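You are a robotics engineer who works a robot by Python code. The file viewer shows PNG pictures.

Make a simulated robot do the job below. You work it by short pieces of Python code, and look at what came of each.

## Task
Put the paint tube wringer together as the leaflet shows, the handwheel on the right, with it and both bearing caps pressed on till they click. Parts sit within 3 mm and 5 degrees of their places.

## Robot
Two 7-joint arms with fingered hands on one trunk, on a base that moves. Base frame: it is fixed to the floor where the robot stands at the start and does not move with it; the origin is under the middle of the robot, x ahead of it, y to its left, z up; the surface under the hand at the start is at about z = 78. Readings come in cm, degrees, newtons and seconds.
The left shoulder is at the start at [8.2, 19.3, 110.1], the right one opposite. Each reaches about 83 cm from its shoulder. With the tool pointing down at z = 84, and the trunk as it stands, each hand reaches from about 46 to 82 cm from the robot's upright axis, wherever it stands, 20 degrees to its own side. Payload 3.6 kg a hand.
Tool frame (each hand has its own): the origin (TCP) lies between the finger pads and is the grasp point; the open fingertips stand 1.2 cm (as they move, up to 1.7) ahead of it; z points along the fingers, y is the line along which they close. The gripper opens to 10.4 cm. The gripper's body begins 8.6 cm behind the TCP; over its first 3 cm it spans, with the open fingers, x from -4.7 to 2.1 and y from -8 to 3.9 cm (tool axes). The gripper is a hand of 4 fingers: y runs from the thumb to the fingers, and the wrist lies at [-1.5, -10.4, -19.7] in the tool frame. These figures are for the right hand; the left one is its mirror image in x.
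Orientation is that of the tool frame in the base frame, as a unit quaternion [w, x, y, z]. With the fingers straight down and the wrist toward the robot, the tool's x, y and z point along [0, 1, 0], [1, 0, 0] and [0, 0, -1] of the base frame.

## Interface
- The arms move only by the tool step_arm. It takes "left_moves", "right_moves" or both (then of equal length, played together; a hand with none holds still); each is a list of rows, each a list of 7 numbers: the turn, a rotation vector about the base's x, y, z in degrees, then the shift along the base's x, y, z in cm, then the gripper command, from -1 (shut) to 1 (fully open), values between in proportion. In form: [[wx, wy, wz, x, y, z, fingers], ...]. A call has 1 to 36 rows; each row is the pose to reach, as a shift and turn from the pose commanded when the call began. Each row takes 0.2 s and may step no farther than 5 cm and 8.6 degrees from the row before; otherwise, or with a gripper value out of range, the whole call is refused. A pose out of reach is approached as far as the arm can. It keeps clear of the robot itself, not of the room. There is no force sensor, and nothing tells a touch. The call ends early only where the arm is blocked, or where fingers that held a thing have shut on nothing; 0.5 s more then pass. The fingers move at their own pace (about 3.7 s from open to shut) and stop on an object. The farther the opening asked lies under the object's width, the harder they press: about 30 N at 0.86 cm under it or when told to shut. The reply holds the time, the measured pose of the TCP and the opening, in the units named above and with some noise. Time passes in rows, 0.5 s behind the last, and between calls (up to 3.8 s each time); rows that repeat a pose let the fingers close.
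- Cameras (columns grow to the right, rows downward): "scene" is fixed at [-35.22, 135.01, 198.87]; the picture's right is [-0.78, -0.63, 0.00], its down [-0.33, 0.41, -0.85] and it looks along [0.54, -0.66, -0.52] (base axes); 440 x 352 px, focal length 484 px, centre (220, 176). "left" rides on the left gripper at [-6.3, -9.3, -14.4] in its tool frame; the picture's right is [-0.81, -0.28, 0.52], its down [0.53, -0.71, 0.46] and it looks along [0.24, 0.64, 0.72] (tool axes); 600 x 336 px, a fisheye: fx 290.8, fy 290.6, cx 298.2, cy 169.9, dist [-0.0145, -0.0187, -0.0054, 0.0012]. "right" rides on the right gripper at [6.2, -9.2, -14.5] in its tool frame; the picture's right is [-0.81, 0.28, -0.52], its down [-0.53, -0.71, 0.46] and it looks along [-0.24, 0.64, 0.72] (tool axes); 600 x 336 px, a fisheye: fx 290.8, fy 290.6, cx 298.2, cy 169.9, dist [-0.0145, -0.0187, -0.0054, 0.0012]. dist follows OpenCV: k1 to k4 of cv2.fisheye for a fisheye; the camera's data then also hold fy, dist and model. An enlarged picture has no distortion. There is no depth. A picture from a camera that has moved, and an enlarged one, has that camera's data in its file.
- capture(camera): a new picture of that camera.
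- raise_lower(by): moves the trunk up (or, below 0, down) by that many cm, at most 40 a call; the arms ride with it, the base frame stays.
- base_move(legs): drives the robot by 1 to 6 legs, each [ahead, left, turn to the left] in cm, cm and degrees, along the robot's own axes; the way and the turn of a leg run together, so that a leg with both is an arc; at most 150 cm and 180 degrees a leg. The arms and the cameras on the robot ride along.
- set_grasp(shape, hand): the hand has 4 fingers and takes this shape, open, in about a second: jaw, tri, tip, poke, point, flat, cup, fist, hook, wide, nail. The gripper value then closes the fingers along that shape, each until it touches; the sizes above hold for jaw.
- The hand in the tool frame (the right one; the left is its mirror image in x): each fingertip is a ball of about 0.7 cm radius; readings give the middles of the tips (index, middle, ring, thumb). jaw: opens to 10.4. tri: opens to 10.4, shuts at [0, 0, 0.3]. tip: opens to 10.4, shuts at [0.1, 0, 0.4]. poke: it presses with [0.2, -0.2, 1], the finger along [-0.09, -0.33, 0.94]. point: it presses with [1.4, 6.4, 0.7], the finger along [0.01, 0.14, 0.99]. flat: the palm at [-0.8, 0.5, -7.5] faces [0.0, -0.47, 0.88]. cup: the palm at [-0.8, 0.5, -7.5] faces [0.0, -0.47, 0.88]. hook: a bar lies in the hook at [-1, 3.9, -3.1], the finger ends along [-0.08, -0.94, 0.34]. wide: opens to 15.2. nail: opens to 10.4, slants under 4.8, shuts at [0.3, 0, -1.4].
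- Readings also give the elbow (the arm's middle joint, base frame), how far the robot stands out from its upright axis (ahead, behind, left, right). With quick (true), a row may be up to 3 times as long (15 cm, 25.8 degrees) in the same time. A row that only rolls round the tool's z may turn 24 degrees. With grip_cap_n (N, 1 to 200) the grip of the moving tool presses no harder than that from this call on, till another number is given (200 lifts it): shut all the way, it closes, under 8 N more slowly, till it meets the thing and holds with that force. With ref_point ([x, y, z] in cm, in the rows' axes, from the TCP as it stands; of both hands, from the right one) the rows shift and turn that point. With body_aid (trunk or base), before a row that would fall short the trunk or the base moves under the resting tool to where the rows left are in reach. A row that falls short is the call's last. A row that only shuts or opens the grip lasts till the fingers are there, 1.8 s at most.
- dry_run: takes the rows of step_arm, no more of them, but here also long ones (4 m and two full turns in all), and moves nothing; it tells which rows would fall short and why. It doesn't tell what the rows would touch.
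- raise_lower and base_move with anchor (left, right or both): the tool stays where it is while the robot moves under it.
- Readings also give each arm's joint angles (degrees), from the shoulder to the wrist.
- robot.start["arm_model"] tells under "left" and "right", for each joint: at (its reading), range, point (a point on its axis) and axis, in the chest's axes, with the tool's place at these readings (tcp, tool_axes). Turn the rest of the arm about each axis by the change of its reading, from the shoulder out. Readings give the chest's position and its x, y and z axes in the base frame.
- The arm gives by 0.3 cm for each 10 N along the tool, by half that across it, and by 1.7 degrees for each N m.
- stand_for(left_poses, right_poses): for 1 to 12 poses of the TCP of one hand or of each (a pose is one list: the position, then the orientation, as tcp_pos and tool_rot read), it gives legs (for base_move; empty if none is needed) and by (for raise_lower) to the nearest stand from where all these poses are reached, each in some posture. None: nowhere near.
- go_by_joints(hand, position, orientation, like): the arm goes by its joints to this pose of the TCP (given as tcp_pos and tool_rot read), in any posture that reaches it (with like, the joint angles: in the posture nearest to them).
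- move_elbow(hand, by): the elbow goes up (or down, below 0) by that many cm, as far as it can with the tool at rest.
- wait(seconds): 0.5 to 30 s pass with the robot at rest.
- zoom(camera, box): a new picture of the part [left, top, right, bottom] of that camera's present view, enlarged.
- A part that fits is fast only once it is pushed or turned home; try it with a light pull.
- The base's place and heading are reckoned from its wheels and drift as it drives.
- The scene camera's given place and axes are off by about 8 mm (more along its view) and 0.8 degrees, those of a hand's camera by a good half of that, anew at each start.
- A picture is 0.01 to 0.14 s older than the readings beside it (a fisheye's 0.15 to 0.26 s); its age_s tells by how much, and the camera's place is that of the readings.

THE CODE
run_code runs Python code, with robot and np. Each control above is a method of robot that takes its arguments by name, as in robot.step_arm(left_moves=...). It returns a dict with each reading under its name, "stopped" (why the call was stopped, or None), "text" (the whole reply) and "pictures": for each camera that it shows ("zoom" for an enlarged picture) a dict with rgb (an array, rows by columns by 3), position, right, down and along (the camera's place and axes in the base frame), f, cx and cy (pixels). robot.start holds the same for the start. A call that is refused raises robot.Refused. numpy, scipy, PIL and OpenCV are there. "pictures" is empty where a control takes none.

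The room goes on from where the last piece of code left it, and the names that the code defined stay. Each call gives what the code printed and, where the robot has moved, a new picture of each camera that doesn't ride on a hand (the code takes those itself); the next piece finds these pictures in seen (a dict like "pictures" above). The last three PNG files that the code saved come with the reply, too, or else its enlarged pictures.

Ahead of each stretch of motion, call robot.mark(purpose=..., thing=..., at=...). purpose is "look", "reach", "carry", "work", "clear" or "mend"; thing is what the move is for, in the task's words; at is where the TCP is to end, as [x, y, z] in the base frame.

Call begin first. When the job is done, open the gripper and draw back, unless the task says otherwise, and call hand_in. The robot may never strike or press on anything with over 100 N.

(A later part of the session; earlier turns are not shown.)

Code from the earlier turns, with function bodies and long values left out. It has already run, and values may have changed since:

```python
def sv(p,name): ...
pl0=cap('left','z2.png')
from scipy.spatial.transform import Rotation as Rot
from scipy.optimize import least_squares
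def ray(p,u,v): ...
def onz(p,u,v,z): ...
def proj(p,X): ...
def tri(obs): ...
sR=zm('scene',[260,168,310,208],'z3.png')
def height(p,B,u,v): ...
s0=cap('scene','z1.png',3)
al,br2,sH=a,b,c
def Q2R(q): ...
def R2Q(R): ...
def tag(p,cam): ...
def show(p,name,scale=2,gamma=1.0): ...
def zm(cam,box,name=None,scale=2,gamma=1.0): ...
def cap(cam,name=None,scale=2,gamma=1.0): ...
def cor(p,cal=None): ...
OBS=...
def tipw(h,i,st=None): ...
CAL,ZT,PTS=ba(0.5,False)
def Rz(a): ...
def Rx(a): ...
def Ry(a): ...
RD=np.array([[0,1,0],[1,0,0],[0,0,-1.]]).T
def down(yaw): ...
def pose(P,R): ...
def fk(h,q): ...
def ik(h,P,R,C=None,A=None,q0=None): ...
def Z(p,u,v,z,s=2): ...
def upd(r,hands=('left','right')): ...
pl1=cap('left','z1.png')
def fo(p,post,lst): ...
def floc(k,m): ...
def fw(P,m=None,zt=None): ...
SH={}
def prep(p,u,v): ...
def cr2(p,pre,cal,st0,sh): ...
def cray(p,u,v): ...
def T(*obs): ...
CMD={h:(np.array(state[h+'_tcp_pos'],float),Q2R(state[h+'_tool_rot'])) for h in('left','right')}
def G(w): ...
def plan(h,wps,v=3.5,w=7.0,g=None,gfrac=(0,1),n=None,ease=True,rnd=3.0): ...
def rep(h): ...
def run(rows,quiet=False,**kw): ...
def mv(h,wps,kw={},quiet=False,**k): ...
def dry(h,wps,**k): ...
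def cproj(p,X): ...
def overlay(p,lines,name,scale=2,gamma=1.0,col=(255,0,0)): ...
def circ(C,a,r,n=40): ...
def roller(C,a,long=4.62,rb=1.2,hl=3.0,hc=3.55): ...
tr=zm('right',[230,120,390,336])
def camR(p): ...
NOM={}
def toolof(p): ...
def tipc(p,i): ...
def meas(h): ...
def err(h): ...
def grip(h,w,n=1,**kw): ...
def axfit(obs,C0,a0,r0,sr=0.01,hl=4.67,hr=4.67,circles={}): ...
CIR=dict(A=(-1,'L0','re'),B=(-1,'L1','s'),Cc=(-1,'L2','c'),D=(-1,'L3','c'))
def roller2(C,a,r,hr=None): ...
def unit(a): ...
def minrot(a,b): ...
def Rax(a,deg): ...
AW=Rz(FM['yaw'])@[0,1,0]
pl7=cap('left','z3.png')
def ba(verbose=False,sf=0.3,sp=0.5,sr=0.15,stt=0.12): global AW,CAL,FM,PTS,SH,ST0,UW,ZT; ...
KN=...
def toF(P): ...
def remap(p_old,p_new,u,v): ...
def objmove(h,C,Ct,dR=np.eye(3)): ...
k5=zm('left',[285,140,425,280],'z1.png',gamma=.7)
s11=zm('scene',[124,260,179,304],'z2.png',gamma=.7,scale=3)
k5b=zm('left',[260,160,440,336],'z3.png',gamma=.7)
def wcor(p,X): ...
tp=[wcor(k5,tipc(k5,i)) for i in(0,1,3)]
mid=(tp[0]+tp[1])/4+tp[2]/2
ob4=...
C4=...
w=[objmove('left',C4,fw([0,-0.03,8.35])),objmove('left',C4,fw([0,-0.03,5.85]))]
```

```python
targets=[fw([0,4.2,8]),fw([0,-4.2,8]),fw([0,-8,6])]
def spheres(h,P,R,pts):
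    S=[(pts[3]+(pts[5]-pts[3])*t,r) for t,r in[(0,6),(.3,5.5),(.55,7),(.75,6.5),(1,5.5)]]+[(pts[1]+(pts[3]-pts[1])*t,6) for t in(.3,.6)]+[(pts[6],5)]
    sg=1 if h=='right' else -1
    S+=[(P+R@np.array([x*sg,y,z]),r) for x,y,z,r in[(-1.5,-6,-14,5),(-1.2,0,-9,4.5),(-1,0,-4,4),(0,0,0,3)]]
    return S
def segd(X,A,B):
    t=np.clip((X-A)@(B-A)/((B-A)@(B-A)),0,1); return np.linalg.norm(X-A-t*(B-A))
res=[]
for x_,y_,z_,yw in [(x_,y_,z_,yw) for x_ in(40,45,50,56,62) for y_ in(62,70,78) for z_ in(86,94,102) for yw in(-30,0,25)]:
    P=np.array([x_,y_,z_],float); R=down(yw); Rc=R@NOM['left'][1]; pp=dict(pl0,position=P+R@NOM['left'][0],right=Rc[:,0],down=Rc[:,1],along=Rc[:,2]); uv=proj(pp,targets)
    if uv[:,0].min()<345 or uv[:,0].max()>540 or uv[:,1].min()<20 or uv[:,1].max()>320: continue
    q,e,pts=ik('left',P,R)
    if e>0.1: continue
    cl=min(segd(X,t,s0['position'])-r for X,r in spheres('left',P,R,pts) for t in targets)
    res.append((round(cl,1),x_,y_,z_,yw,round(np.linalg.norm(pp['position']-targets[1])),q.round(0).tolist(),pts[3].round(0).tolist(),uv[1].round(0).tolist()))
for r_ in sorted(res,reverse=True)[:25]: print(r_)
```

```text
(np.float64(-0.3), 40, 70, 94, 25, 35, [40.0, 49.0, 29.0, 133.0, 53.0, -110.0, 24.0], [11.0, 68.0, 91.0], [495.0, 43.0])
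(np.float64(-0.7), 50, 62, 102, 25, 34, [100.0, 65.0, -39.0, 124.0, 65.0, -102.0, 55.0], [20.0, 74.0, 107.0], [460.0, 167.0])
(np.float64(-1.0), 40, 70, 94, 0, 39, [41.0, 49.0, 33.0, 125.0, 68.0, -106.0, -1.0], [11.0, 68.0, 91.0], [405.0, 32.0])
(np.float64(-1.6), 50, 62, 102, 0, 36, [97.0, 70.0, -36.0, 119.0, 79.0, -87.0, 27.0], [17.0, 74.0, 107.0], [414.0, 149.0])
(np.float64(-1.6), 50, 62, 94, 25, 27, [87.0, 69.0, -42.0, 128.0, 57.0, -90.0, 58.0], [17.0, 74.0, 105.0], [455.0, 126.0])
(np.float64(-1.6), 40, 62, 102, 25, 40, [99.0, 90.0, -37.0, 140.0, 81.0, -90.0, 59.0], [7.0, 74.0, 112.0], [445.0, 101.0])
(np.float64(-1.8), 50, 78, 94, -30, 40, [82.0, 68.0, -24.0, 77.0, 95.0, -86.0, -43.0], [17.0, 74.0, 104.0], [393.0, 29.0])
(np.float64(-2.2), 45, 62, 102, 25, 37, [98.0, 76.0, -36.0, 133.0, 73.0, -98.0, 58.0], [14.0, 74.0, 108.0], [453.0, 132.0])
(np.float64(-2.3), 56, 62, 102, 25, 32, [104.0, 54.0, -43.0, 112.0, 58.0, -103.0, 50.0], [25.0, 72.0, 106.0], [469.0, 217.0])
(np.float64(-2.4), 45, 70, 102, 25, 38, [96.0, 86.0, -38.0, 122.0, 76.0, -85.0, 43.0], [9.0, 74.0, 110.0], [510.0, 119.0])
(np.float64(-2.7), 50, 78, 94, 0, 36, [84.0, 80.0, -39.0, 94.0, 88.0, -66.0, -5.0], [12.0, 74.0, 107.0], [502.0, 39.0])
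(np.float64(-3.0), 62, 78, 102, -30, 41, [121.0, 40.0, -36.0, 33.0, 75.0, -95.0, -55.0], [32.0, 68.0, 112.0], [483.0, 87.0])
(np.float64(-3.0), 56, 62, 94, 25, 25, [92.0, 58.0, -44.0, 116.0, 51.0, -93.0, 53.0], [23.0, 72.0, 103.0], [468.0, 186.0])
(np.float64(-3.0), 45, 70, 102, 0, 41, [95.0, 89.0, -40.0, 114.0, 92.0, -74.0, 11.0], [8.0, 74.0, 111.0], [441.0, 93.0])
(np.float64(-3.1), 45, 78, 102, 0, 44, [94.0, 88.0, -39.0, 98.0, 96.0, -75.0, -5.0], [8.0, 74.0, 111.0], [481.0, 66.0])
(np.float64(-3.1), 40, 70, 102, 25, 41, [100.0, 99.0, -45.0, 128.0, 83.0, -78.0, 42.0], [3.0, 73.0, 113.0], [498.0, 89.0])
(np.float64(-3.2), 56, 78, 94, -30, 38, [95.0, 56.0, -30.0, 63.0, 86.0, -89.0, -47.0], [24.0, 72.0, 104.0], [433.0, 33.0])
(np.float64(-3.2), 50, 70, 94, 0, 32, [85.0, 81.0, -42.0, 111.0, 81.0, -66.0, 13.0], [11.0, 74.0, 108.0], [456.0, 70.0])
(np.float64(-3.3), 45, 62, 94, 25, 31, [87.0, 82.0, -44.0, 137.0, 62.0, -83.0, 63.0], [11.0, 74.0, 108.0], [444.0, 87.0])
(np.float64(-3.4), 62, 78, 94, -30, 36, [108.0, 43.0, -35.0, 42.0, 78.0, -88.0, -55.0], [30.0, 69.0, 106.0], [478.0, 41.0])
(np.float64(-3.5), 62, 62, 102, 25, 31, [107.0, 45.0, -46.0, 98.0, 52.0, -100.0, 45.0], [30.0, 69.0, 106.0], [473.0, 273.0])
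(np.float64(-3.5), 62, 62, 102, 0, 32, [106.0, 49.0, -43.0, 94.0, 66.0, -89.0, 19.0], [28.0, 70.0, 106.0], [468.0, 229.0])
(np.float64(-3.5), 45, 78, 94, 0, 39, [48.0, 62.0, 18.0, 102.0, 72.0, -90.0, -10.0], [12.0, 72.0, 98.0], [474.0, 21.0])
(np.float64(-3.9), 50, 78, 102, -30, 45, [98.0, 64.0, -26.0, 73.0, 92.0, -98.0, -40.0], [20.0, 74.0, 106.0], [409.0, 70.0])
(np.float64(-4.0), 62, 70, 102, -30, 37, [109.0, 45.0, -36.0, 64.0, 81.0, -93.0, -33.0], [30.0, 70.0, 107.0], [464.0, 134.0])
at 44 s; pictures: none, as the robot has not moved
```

```python
res=[]
for x_,y_,z_,yw,pt in [(x_,y_,z_,yw,pt) for x_ in(42,48,54) for y_ in(64,70,76) for z_ in(86,91) for yw in(-20,0,20) for pt in(-15,-30,-42)]:
    P=np.array([x_,y_,z_],float); R=Rz(yw)@Ry(pt)@RD; Rc=R@NOM['left'][1]; pp=dict(pl0,position=P+R@NOM['left'][0],right=Rc[:,0],down=Rc[:,1],along=Rc[:,2]); uv=proj(pp,targets)
    if uv[:,0].min()<325 or uv[:,0].max()>540 or uv[:,1].min()<20 or uv[:,1].max()>320: continue
    q,e,pts=ik('left',P,R)
    if e>0.1: continue
    cl=min(segd(X,t,s0['position'])-r for X,r in spheres('left',P,R,pts) for t in targets)
    res.append((round(float(cl),1),x_,y_,z_,yw,pt,(targets[1]-pp['position']).round(0).tolist(),q.round(0).tolist(),pts[3].round(0).tolist(),uv[1].round(0).tolist()))
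for r_ in sorted(res,reverse=True)[:70:2]: print(r_)
print('cabinet',T((pl1,402,590),(pl7,385,655)))
```

```text
(11.6, 42, 76, 86, -20, -42, [36.0, -25.0, -5.0], [69.0, 99.0, -79.0, 93.0, 33.0, 49.0, 44.0], [4.0, 73.0, 112.0], [418.0, 90.0])
(10.0, 42, 70, 86, 20, -42, [32.0, -7.0, -5.0], [72.0, 103.0, -89.0, 136.0, -52.0, -53.0, 133.0], [2.0, 73.0, 113.0], [501.0, 53.0])
(9.9, 42, 76, 86, -20, -30, [35.0, -24.0, -8.0], [61.0, 103.0, -65.0, 97.0, 18.0, 37.0, 59.0], [4.0, 73.0, 115.0], [398.0, 58.0])
(9.6, 42, 76, 86, 0, -30, [33.0, -19.0, -8.0], [86.0, 107.0, -88.0, 114.0, 53.0, 13.0, 29.0], [-0.0, 71.0, 114.0], [462.0, 32.0])
(9.1, 42, 64, 86, 0, -42, [35.0, -7.0, -5.0], [63.0, 105.0, -82.0, 134.0, -76.0, -41.0, 149.0], [3.0, 72.0, 115.0], [406.0, 105.0])
(8.2, 48, 76, 86, 0, -42, [29.0, -19.0, -5.0], [77.0, 97.0, -82.0, 107.0, 77.0, 26.0, 6.0], [4.0, 73.0, 111.0], [499.0, 52.0])
(8.1, 42, 70, 86, 0, -30, [33.0, -13.0, -8.0], [124.0, 112.0, -117.0, 126.0, 39.0, -4.0, 35.0], [-4.0, 70.0, 109.0], [428.0, 53.0])
(7.7, 48, 76, 86, -20, -30, [29.0, -24.0, -8.0], [66.0, 93.0, -59.0, 92.0, -1.0, 33.0, 78.0], [7.0, 74.0, 110.0], [424.0, 52.0])
(7.4, 42, 64, 86, 0, -30, [33.0, -7.0, -8.0], [7.0, 25.0, 38.0, 137.0, 63.0, -58.0, -19.0], [-0.0, 55.0, 84.0], [389.0, 78.0])
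(6.9, 48, 76, 86, 0, -30, [27.0, -19.0, -8.0], [83.0, 98.0, -79.0, 108.0, 57.0, 6.0, 28.0], [4.0, 73.0, 112.0], [488.0, 31.0])
(6.2, 42, 70, 91, -20, -42, [36.0, -19.0, -10.0], [77.0, 109.0, -80.0, 112.0, 35.0, 37.0, 42.0], [0.0, 71.0, 116.0], [408.0, 140.0])
(5.9, 42, 76, 91, 0, -30, [33.0, -19.0, -13.0], [77.0, 113.0, -74.0, 117.0, 45.0, 12.0, 44.0], [-1.0, 70.0, 118.0], [479.0, 66.0])
(5.8, 48, 70, 86, 0, -42, [29.0, -13.0, -5.0], [-13.0, 64.0, 26.0, 119.0, 44.0, -2.0, 19.0], [-1.0, 69.0, 100.0], [463.0, 77.0])
(5.6, 54, 76, 91, -20, -42, [24.0, -25.0, -10.0], [82.0, 86.0, -67.0, 85.0, 5.0, 35.0, 74.0], [9.0, 74.0, 108.0], [490.0, 106.0])
(5.5, 42, 64, 91, 0, -42, [35.0, -7.0, -10.0], [87.0, 112.0, -94.0, 139.0, -70.0, -28.0, 146.0], [-2.0, 70.0, 115.0], [427.0, 140.0])
(5.1, 54, 76, 91, -20, -30, [23.0, -24.0, -13.0], [50.0, 47.0, 19.0, 87.0, 90.0, -72.0, -47.0], [15.0, 68.0, 91.0], [475.0, 83.0])
(4.9, 42, 70, 91, 0, -30, [33.0, -13.0, -13.0], [104.0, 114.0, -93.0, 130.0, 48.0, -3.0, 35.0], [-4.0, 70.0, 113.0], [446.0, 88.0])
(4.4, 42, 70, 91, -20, -30, [35.0, -18.0, -13.0], [62.0, 112.0, -62.0, 115.0, 25.0, 28.0, 58.0], [2.0, 71.0, 119.0], [389.0, 110.0])
(4.1, 48, 70, 86, -20, -30, [29.0, -18.0, -8.0], [56.0, 97.0, -52.0, 106.0, 10.0, 21.0, 68.0], [6.0, 74.0, 112.0], [394.0, 75.0])
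(4.0, 48, 70, 86, 0, -30, [27.0, -13.0, -8.0], [130.0, 100.0, -122.0, 121.0, 11.0, -8.0, 68.0], [2.0, 73.0, 108.0], [451.0, 55.0])
(3.7, 42, 64, 91, 0, -30, [33.0, -7.0, -13.0], [118.0, 114.0, -105.0, 141.0, 25.0, -16.0, 55.0], [-5.0, 69.0, 110.0], [409.0, 113.0])
(3.5, 54, 70, 86, -20, -42, [24.0, -19.0, -5.0], [74.0, 85.0, -68.0, 95.0, 23.0, 27.0, 53.0], [9.0, 74.0, 107.0], [439.0, 92.0])
(2.9, 42, 70, 91, 20, -15, [28.0, -9.0, -17.0], [27.0, 38.0, 35.0, 138.0, 45.0, -89.0, 11.0], [8.0, 63.0, 86.0], [494.0, 52.0])
(2.6, 42, 70, 91, 0, -15, [31.0, -13.0, -17.0], [29.0, 38.0, 40.0, 128.0, 65.0, -89.0, -11.0], [8.0, 63.0, 87.0], [426.0, 54.0])
(2.2, 54, 70, 86, -20, -30, [23.0, -18.0, -8.0], [39.0, 43.0, 17.0, 98.0, 86.0, -62.0, -44.0], [12.0, 66.0, 88.0], [427.0, 70.0])
(2.2, 48, 70, 91, -20, -42, [30.0, -19.0, -10.0], [71.0, 99.0, -68.0, 107.0, 31.0, 30.0, 49.0], [4.0, 73.0, 113.0], [432.0, 137.0])
(2.2, 48, 64, 86, 20, -15, [22.0, -3.0, -12.0], [73.0, 87.0, -58.0, 137.0, 25.0, -57.0, 76.0], [9.0, 74.0, 108.0], [448.0, 53.0])
(2.0, 48, 64, 91, -20, -42, [30.0, -13.0, -10.0], [78.0, 100.0, -74.0, 119.0, 45.0, 21.0, 32.0], [3.0, 73.0, 113.0], [397.0, 166.0])
(1.9, 48, 76, 91, 0, -15, [25.0, -19.0, -17.0], [89.0, 97.0, -65.0, 109.0, 95.0, -29.0, -5.0], [5.0, 73.0, 112.0], [490.0, 44.0])
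(1.3, 54, 64, 86, 20, -42, [20.0, -1.0, -5.0], [52.0, 75.0, -50.0, 130.0, -25.0, -56.0, 98.0], [10.0, 73.0, 101.0], [476.0, 99.0])
(0.9, 54, 64, 86, 0, -42, [23.0, -7.0, -5.0], [17.0, 51.0, 6.0, 122.0, 36.0, -22.0, 15.0], [4.0, 66.0, 91.0], [438.0, 107.0])
(0.5, 48, 64, 91, 0, -30, [27.0, -7.0, -13.0], [98.0, 100.0, -85.0, 135.0, 11.0, -21.0, 76.0], [2.0, 73.0, 112.0], [428.0, 125.0])
(0.4, 54, 64, 86, -20, -42, [24.0, -13.0, -5.0], [68.0, 85.0, -64.0, 108.0, 40.0, 17.0, 33.0], [9.0, 74.0, 107.0], [400.0, 123.0])
(0.4, 48, 70, 91, -20, -30, [29.0, -18.0, -13.0], [44.0, 105.0, -39.0, 109.0, 18.0, 23.0, 68.0], [6.0, 73.0, 117.0], [414.0, 110.0])
(-0.2, 54, 70, 91, -20, -30, [23.0, -18.0, -13.0], [43.0, 45.0, 18.0, 101.0, 85.0, -67.0, -37.0], [13.0, 67.0, 90.0], [448.0, 111.0])
cabinet (array([ 62.01, 140.59,  53.73]), [2.31, 2.31])
at 44 s; pictures: none, as the robot has not moved
```

```python
park=(np.array([45,69,87.]),Rz(-3)@Ry(-22)@RD)
robot.mark(purpose='clear',thing='brass roller',at=park[0].tolist())
grip('left',3.6,1,quiet=True)
P,R=CMD['left']
w=[(P+[0,0,7.5],R),park]
dry('left',w,v=2.5,rnd=3)
mv('left',w,v=2.5,rnd=3)
```

```text
13 every row is in reach
left fingertips at the last pose, as now bent (base frame): [[47.5, 68.1, 87.7], [47.6, 69.8, 87.7], [42.4, 71.7, 92.0], [42.8, 69.3, 85.9]]
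left tcp [45.04 69.15 87.24] dP [0.04 0.15 0.24] dR [ 0.09 -0.03 -0.04] w 3.49 q [72.3, 104.8, -66.3, 124.1, 34.9, -5.7, 52.6] elbow [2.46, 72.28, 115.09] t 48.5 chest [16.2, 24.12, 111.26]
  tips [[-0.78, 2.48, 0.43], [0.76, 2.52, 0.34], [2.51, -0.71, -5.59], [0.12, -2.59, 0.32]]
at 48 s; pictures: scene
```

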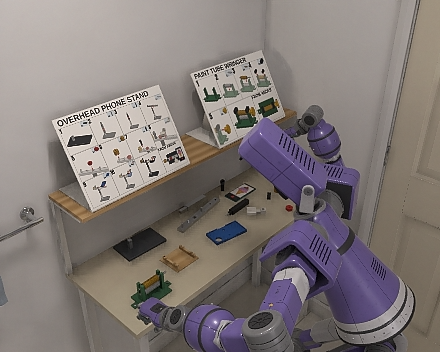

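```python
def zat(cam,X,half,name=None,scale=2,gamma=.7):
    p=cap(cam); c=cproj(p,X)[0]; hh=half*(0.8 if cam=='scene' else 1); W,H=(440,352) if cam=='scene' else (600,336)
    return zm(cam,[max(0,c[0]-half),max(0,c[1]-hh),min(W,c[0]+half),min(H,c[1]+hh)],name,scale,gamma)
pl9=cap('left','z1.png')
m1=zat('left',fw([0,-1,4.5]),68,'z2.png')
q1=zat('right',[64.3,-21,79],40,'z3.png',gamma=.6)
```

```text
at 48 s; pictures: z1.png, z2.png, z3.png
```

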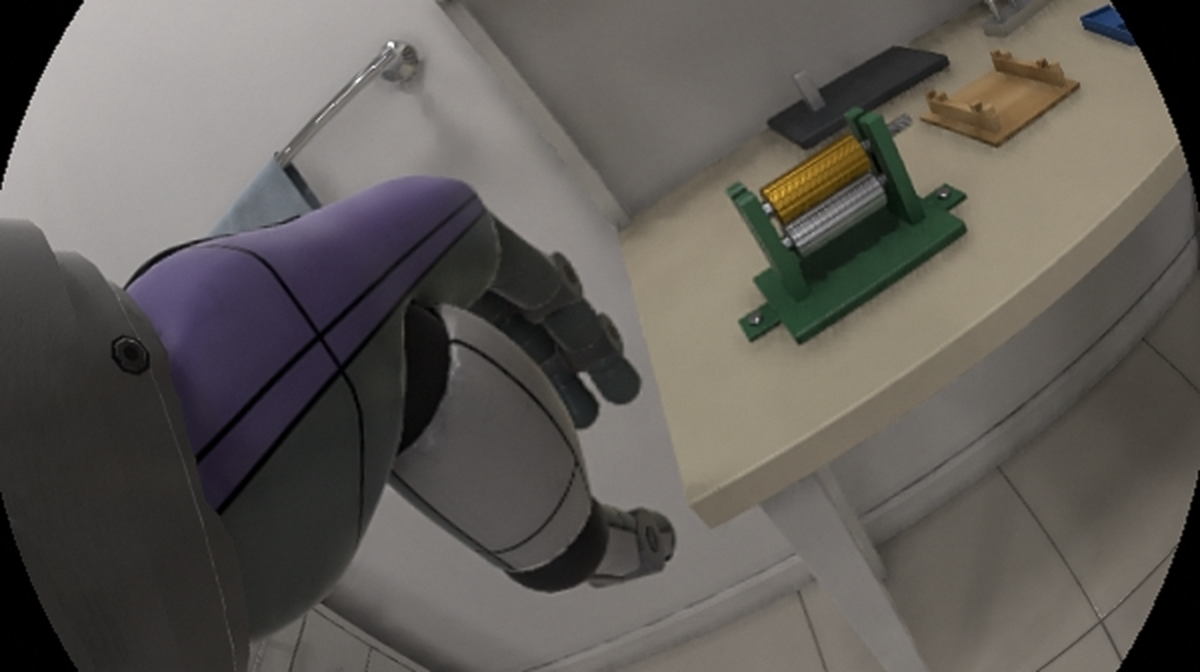

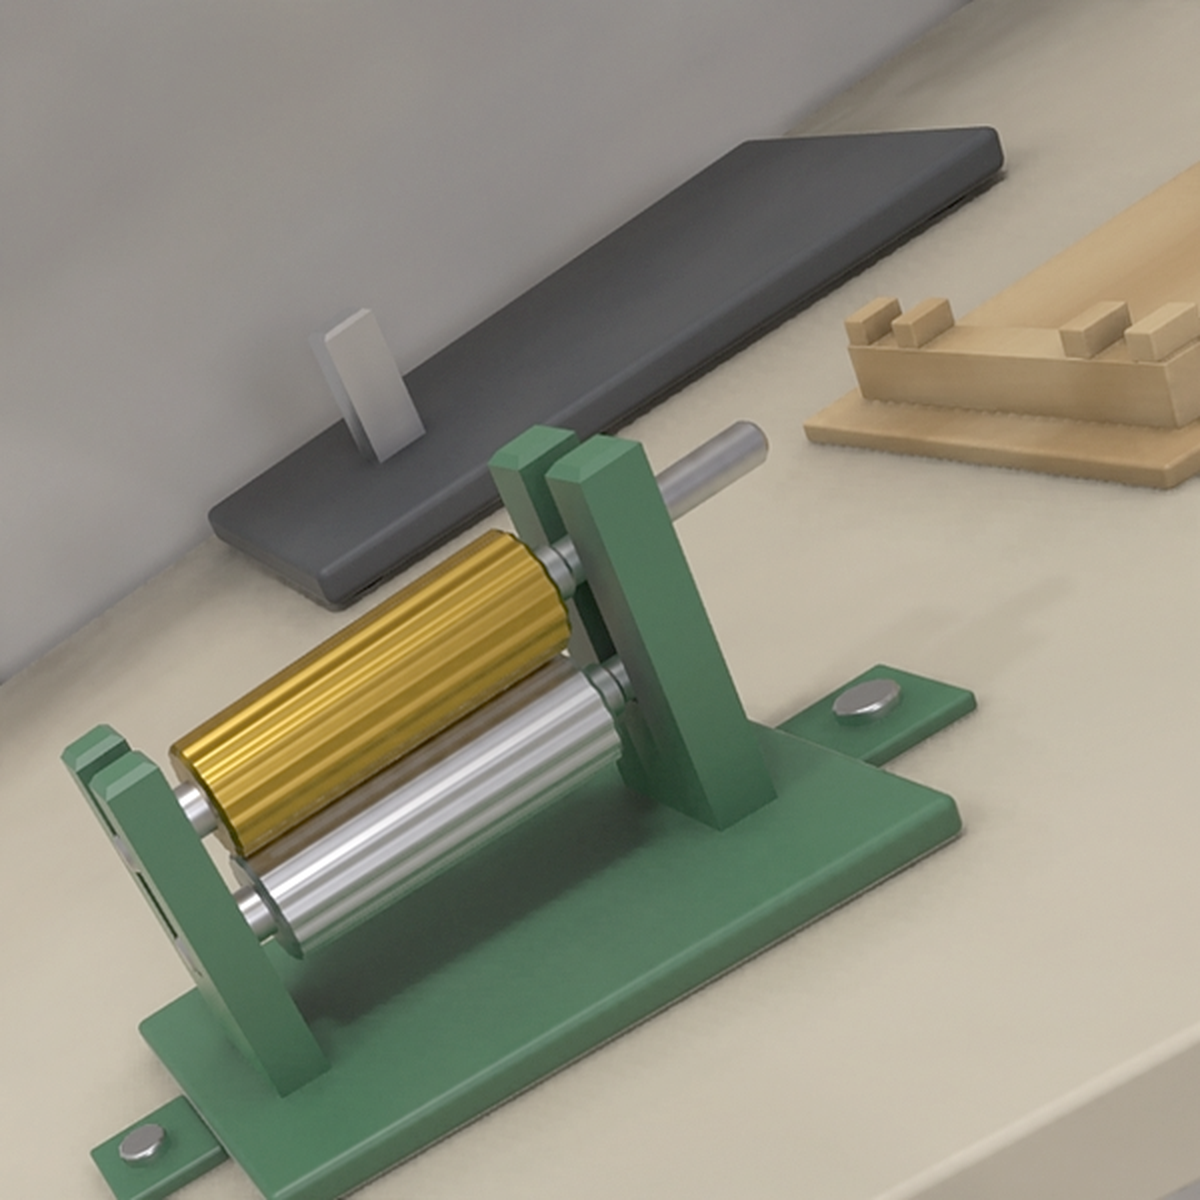

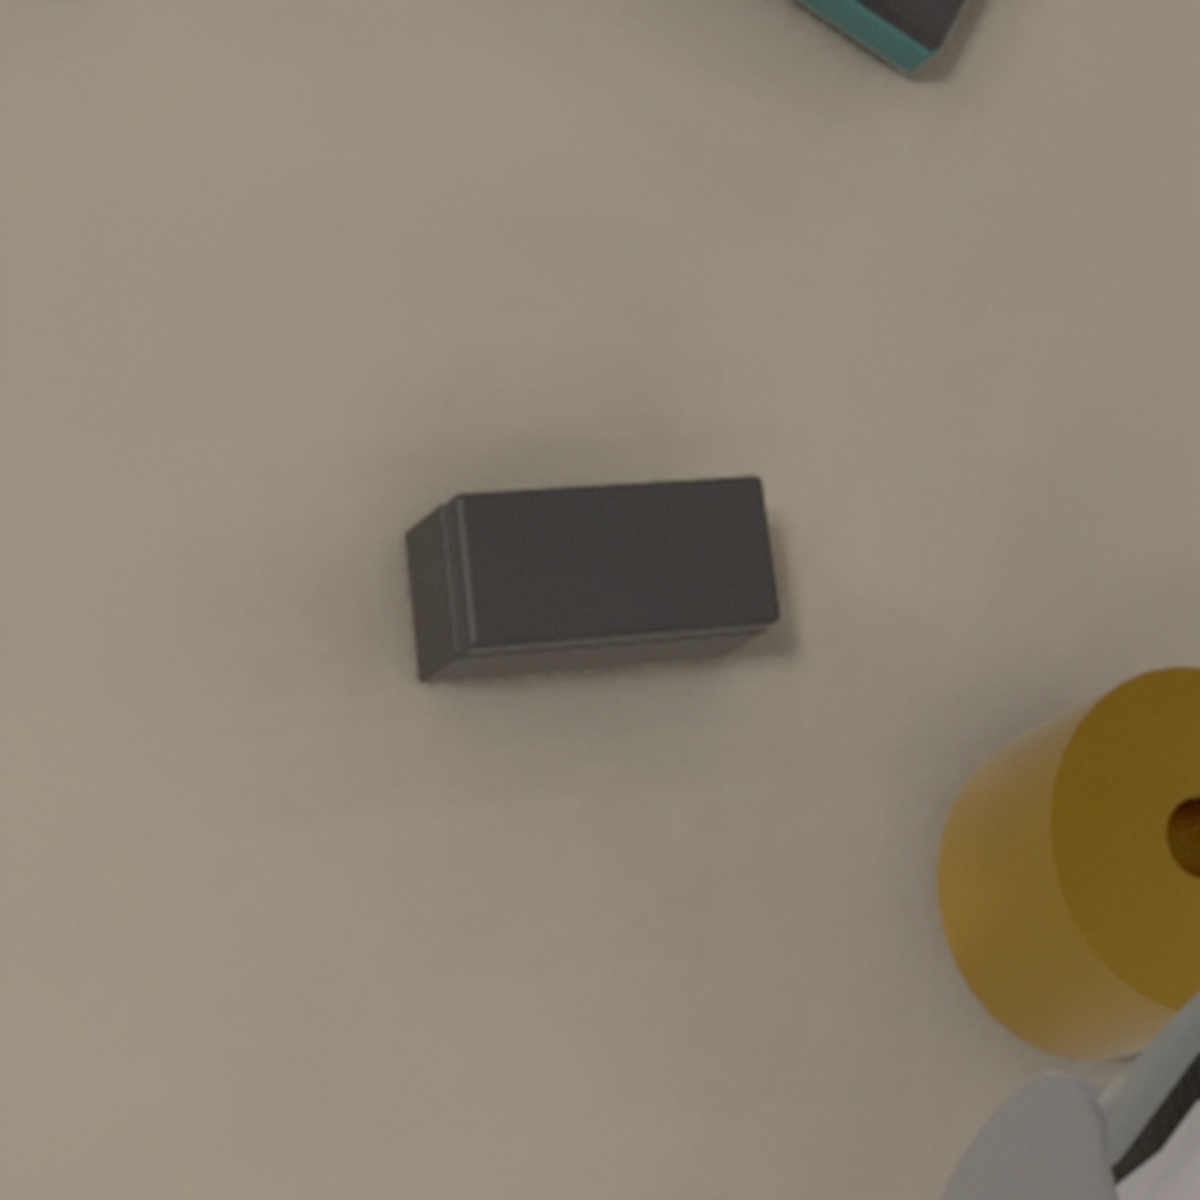

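```python
fo(m1,-1,[(-2,1,'H',579,485),(-2,-1,'H',642,443),(-1,1,'H',545,478),(1,1,'H',519,472),(1,-1,'H',579,432),(2,1,'H',488,466),(-2,1,'hb',723,829),(-2,-1,'hb',777,797)])
fo(m1,1,[(-2,1,'H',108,803),(-2,-1,'H',159,768),(-1,1,'H',90,784),(1,-1,'H',126,739),(2,1,'H',61,755),(-2,1,'hb',283,1097),(-2,-1,'hb',329,1068)])
OBS['screwR'].append((m1,866,697)); OBS['screwL'].append((m1,142,1141))
OBS['T_cap2a'].append((q1,419,682)); OBS['T_cap2b'].append((q1,406,534))
ba(); print(SH[m1['shot']]); LSHOT=m1['shot']
def boxfit(obs,P0,R0,dims,fixdims=True,ontable=False,extra=None,sig=None):
    # corner code (s1,s2,top): local = (s1*L/2, s2*W/2, top*H); origin at bottom centre. a 0/None-valued axis marks a point on an edge
    rays=[(k,cray(p,u/2,v/2),(sig or {}).get(p['cam'],0.03 if p['cam']=='scene' else 0.015)) for p,k,u,v in obs]
    def un(x): return x[:3],Rot.from_rotvec(x[3:6]).as_matrix()@R0,x[6:9]
    def f(x):
        P,R,D=un(x); e=[]
        for k,(o,d),sg in rays:
            X=P+R@(np.array([0 if c is None else c for c in k])*D*[.5,.5,1])
            if None in k: e.append(unit(np.cross(d,R[:,k.index(None)]))@(X-o)/sg)
            else: e+=list(np.cross(d,X-o)/sg)
        e+=list((D-dims)/(0.003 if fixdims else 0.3))
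        if ontable: e+=[(P[2]-ZT)/0.05,R[0,2]/.001,R[1,2]/.001]
        if extra: e+=list(extra(P,R))
        return np.array(e)
    s=least_squares(f,np.r_[P0,0,0,0,dims]); P,R,D=un(s.x); sd=np.sqrt(np.diag(np.linalg.inv(s.jac.T@s.jac)))
    print('cost',round(s.cost,1),'P',P,'zyx',Rot.from_matrix(R).as_euler('ZYX',degrees=True),'dims',D,'sd',sd[:3],np.degrees(sd[3:6])); return P,R,D
oc2=[(q1,(1,-1,0),406,534),(q1,(1,1,0),419,682),(q1,(1,-1,1),457,495),(q1,(1,1,1),471,648),(q1,(-1,-1,1),760,475),(q1,(-1,1,1),780,622),(sR,(1,-1,0),121,553),(sR,(1,1,0),186,558),(sR,(-1,-1,1),130,428),(sR,(-1,1,1),194,432)]
P2,R2,CD=boxfit(oc2,[64.3,-21,78],Rz(121),np.array([3.6,1.6,1.55]),False,True)
oc1=[(sR,(1,-1,0),153,217),(sR,(1,1,0),186,243),(sR,(-1,1,0),297,210),(sR,(1,-1,1),154,169),(sR,(-1,-1,1),266,137),(sR,(-1,1,1),300,163),(al,(1,1,0),877,821),(al,(1,-1,0),857,808),(al,(-1,1,1),999,752),(al,(-1,-1,1),978,742)]
P1,R1,_=boxfit(oc1,[71,-34,78],Rz(67),CD,True,True)
print('wheel',Z(sR,514,292,ZT),PTS['wh'])
Cb,ab,_=axfit([(m1,'s',740,421),(m1,'s',660,474),(m1,'s',763,462),(m1,'s',678,519),(m1,'b',172,745),(m1,'b',495,530),((fw([0,-7,30]),np.array([0,0,-1.])),'m',.01,0),((fw([0,4,30]),np.array([0,0,-1.])),'m',.01,0),(m1,'R',753,441)],fw([0.01,0,5.9]),AW,dict(s=.39,b=1.18,m=0),hr=7.0); print(toF(Cb),toF(Cb-7*ab))
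```

```text
res ('left', 0) c2 0.08
res ('left', 7) (-1, 1, -1, 'hs') 0.05
cost 97.0 751 {'scene': array([-0.53, -0.11,  0.51,  0.15, -0.28,  0.37, -0.24]), 'left': array([-0.64, -0.41,  0.14,  0.93,  0.86,  0.41,  0.  ]), 'right': array([-0.1 , -0.03, -0.29,  0.25,  0.01, -0.41,  0.03])} ZT 77.91 st0 [-0.24 -0.21 -0.04] {'x': 60.49, 'y': 55.3, 'yaw': -3.37, 'S': 8.41, 't': 1.0, 'w': 2.99, 's': 0.85, 'H': 7.54, 'hb': 0.72, 'hs': 3.11}
[ 0.01 -0.02 -0.06 -0.02 -0.22  0.07]
cost 3.8 P [ 64.05 -20.71  77.87] zyx [122.28  -0.01  -0.  ] dims [3.61 1.64 1.54] sd [0.01 0.01 0.02] [0.06 0.06 0.18]
cost 54.0 P [ 71.11 -34.18  77.9 ] zyx [65.8  -0.    0.01] dims [3.6  1.64 1.53] sd [0.03 0.06 0.04] [0.06 0.06 0.25]
wheel [ 62.89 -35.83  77.91] [ 63.96 -27.78  80.68]
cost 2.5 [60.49 55.41 83.77] [0.059, 0.998, -0.001] {'s': 0.387, 'b': 1.176, 'm': 0.003} sd [0.039, 0.024, 0.023, 0.001, 0.002]
[0.   0.11 5.85] [ 0.   -6.89  5.86]
at 48 s; pictures: none, as the robot has not moved
```

```python
robot.mark(purpose='reach',thing='first bearing cap',at=[64.05,-20.7,79.2])
r=upd(robot.set_grasp(shape='tri',hand='right')); CMD['right']=meas('right')
w=[([64.05,-20.7,83.5],down(32.3))]
dry('right',w,g=G(3.3),n=13)
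mv('right',w,g=G(3.3),n=13)
print(err('right'))
```

```text
13 every row is in reach
right fingertips at the last pose, as now bent (base frame): [[68.6, -17.0, 83.1], [69.6, -18.4, 83.0], [64.9, -23.3, 88.6], [59.0, -24.0, 83.2]]
right tcp [ 64.13 -20.91  83.48] dP [ 0.08 -0.21 -0.02] dR [ 0.36 -0.07  0.06] w 3.22 q [22.1, 57.5, 39.5, 86.0, 78.4, -82.1, -39.7] elbow [29.29, -20.62, 94.79] t 52.5 chest [16.19, 24.12, 111.25]
  tips [[0.89, 2.15, 0.32], [-0.84, 2.2, 0.31], [-2.51, -0.77, -5.53], [0.13, -2.23, 0.35]]
(array([ 0.06, -0.13,  0.06]), array([ 0.4 , -0.01,  0.1 ]))
at 52 s; pictures: scene
```

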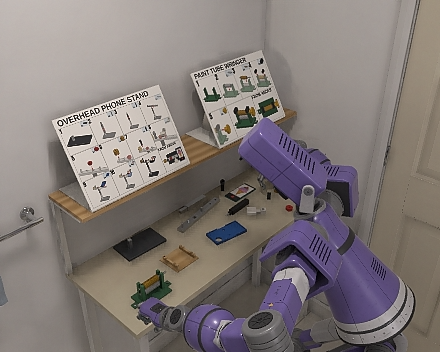

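```python
pr2=cap('right','z1.png',gamma=.7); q2=zm('right',[180,150,330,300],'z2.png',gamma=.6); s13=zat('scene',[64,-21,82],24,'z3.png',3)
```

```text
at 52 s; pictures: z1.png, z2.png, z3.png
```

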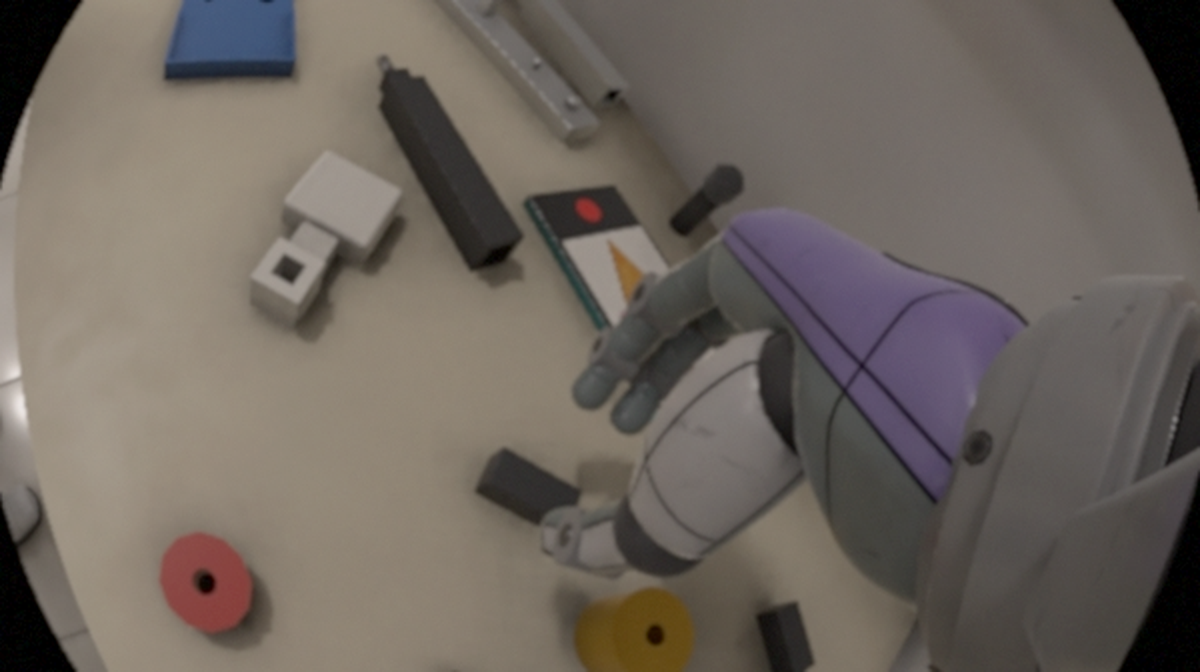

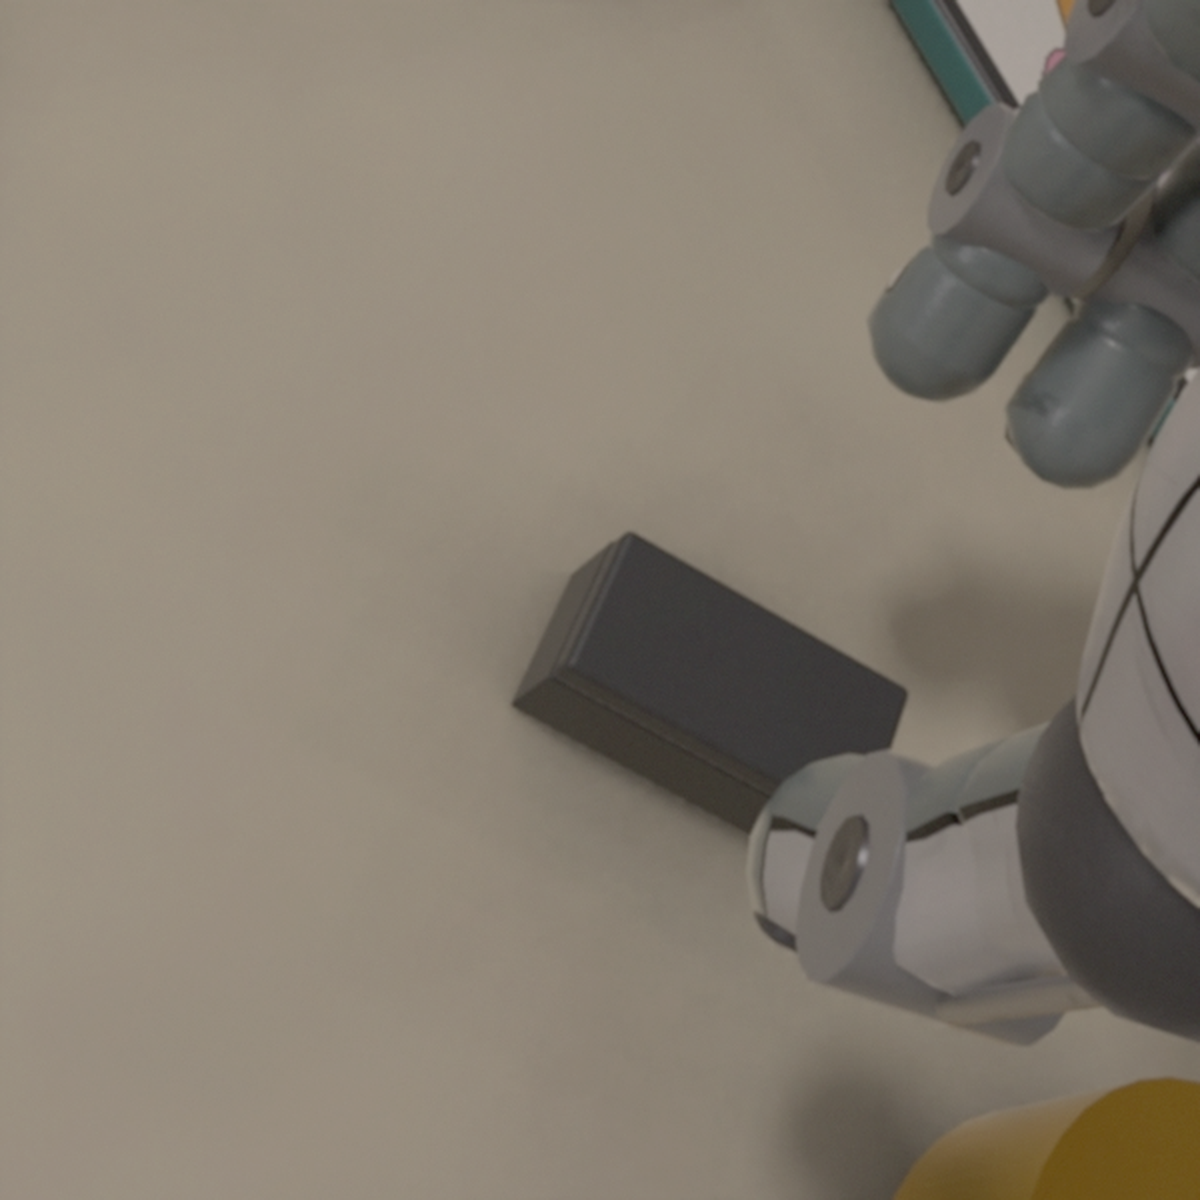

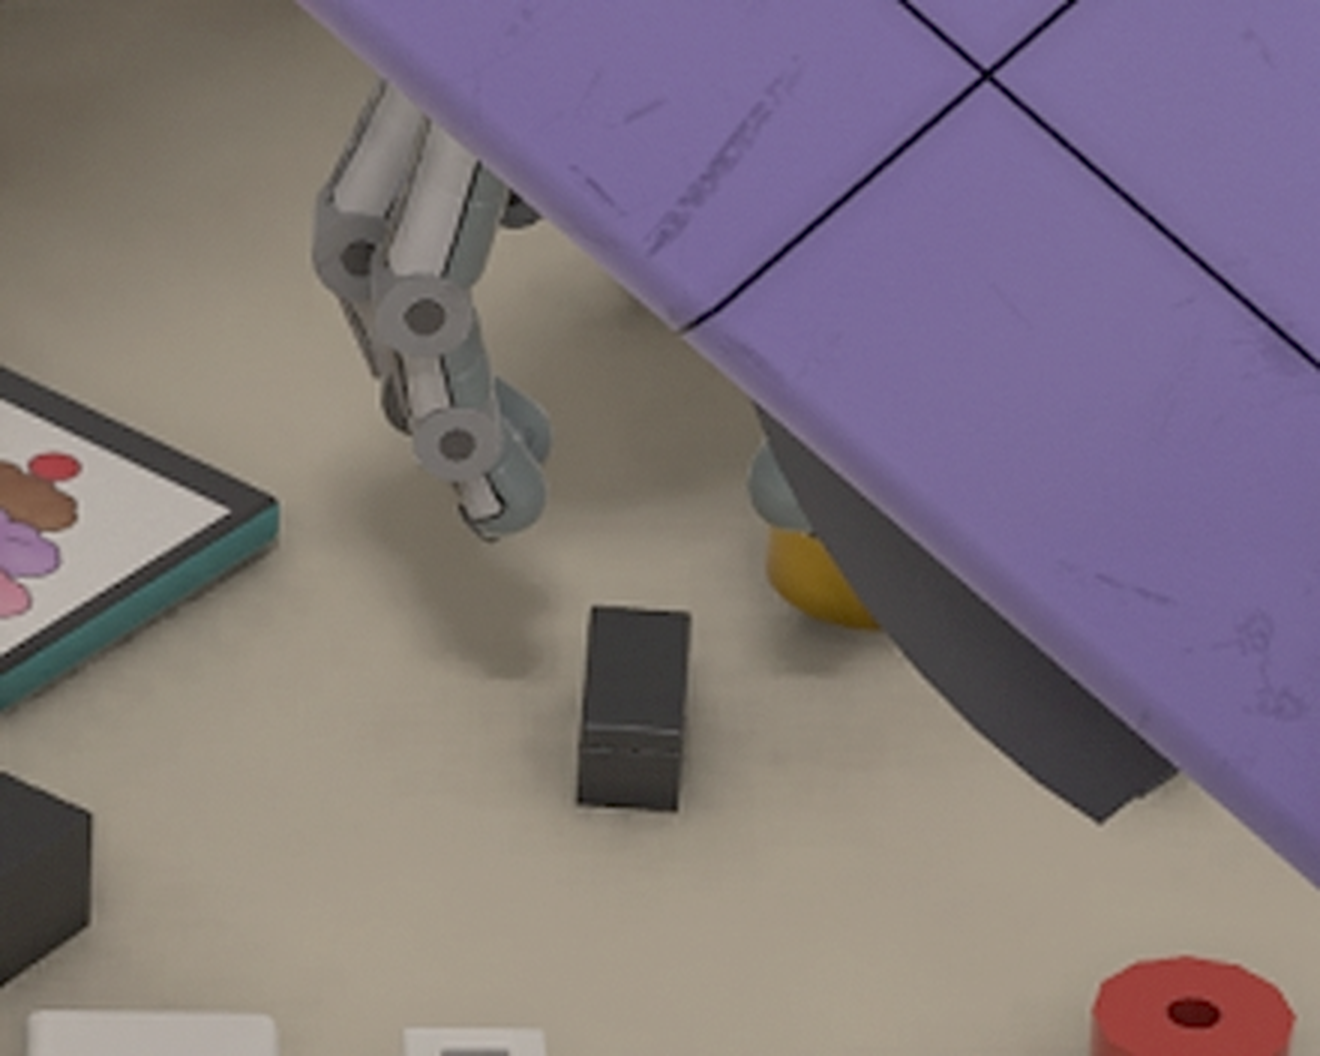

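```python
OBS['T_cap2a'].append((q2,512,705)); OBS['T_cap2b'].append((q2,571,576)); OBS['wh'].append((pr2,655,634)); OBS['red'].append((pr2,204,581)); OBS['c2'].append((pr2,295,62)); OBS['c3'].append((pr2,166,64))
OBS['dot']=[(pr2,588,210),(tr,128,153),(al,417,1025)]
KN+=[(q2,938,332,tipc(q2,0)),(q2,1073,421,tipc(q2,1)),(s13,501/1.5,493/1.5,tipc(q2,0))]
ba(); print(SH[q2['shot']])
oc2+=[(q2,(1,1,0),512,705),(q2,(1,-1,0),571,576),(q2,(1,-1,1),629,531),(q2,(-1,-1,1),909,690)]
P2,R2,CD=boxfit(oc2,P2,R2,np.array([3.6,1.6,1.55]),False,True)
for i,a,b in[(0,(938,332),(501,493)),(1,(1073,421),(508,436)),(3,(843,850),(797,486))]:
    print(i,T((q2,*a),(s13,b[0]/1.5,b[1]/1.5)),wcor(q2,tipc(q2,i)))
```

```text
res ('left', 0) c2 0.09
res ('left', 7) (-1, 1, -1, 'hs') 0.05
cost 107.8 793 {'scene': array([-0.52, -0.12,  0.49, -0.04, -0.08,  0.53, -0.41]), 'left': array([-0.64, -0.42,  0.17,  0.93,  0.85,  0.4 ,  0.03]), 'right': array([-0.16, -0.12, -0.19,  0.31, -0.11, -0.44,  0.11])} ZT 77.94 st0 [-0.19 -0.2  -0.  ] {'x': 60.46, 'y': 55.29, 'yaw': -3.39, 'S': 8.41, 't': 1.0, 'w': 2.99, 's': 0.85, 'H': 7.54, 'hb': 0.71, 'hs': 3.1}
[-0.07 -0.01 -0.18 -0.03 -0.1  -0.02]
cost 6.6 P [ 64.01 -20.7   77.9 ] zyx [122.27  -0.01  -0.  ] dims [3.62 1.64 1.54] sd [0.01 0.01 0.02] [0.06 0.06 0.15]
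0 (array([ 65.7 , -18.86,  83.07]), [0.05, 0.05]) [ 65.4  -18.95  83.31]
1 (array([ 66.57, -20.31,  83.09]), [0.04, 0.04]) [ 66.37 -20.39  83.31]
3 (array([ 62.08, -22.28,  82.88]), [0.11, 0.11]) [ 62.11 -21.93  83.26]
at 52 s; pictures: none, as the robot has not moved
```

```python
P,R=CMD['right']
mv('right',[(P+[-0.05,0.17,-4.22],R)],v=1.5)
grip('right',0,2,grip_cap_n=7)
```

```text
right tcp [ 64.22 -20.63  79.28] dP [ 0.22 -0.1   0.  ] dR [ 0.36 -0.07  0.06] w 3.33 q [22.0, 54.3, 36.4, 83.9, 76.7, -77.9, -43.0] elbow [28.84, -19.55, 93.28] t 53.9 chest [16.19, 24.12, 111.25]
  tips [[0.86, 2.49, 0.41], [-0.83, 2.39, 0.41], [-2.51, -0.77, -5.53], [0.01, -2.36, 0.26]]
right tcp [ 64.23 -20.61  79.28] dP [ 0.23 -0.08  0.  ] dR [ 0.2  -0.11  0.06] w 1.23 q [22.0, 54.3, 36.4, 83.9, 76.6, -77.9, -42.9] elbow [28.84, -19.55, 93.28] t 55.8 chest [16.19, 24.12, 111.25]
  tips [[0.79, 1.33, 0.39], [-0.85, 1.16, 0.38], [-2.49, -0.69, -6.16], [0.02, -1.52, 0.21]]
at 56 s; pictures: scene
```

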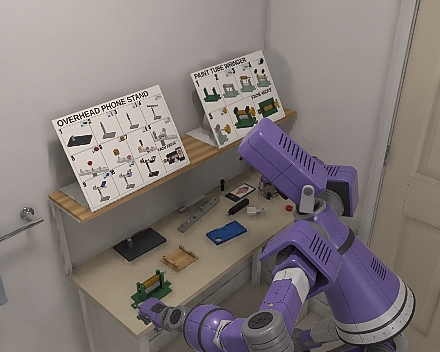

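```python
q3=zm('right',[240,170,340,270],'z1.png',gamma=.6); s14=zat('scene',[64,-21,81],24,'z2.png',3)
```

```text
at 56 s; pictures: z1.png, z2.png
```

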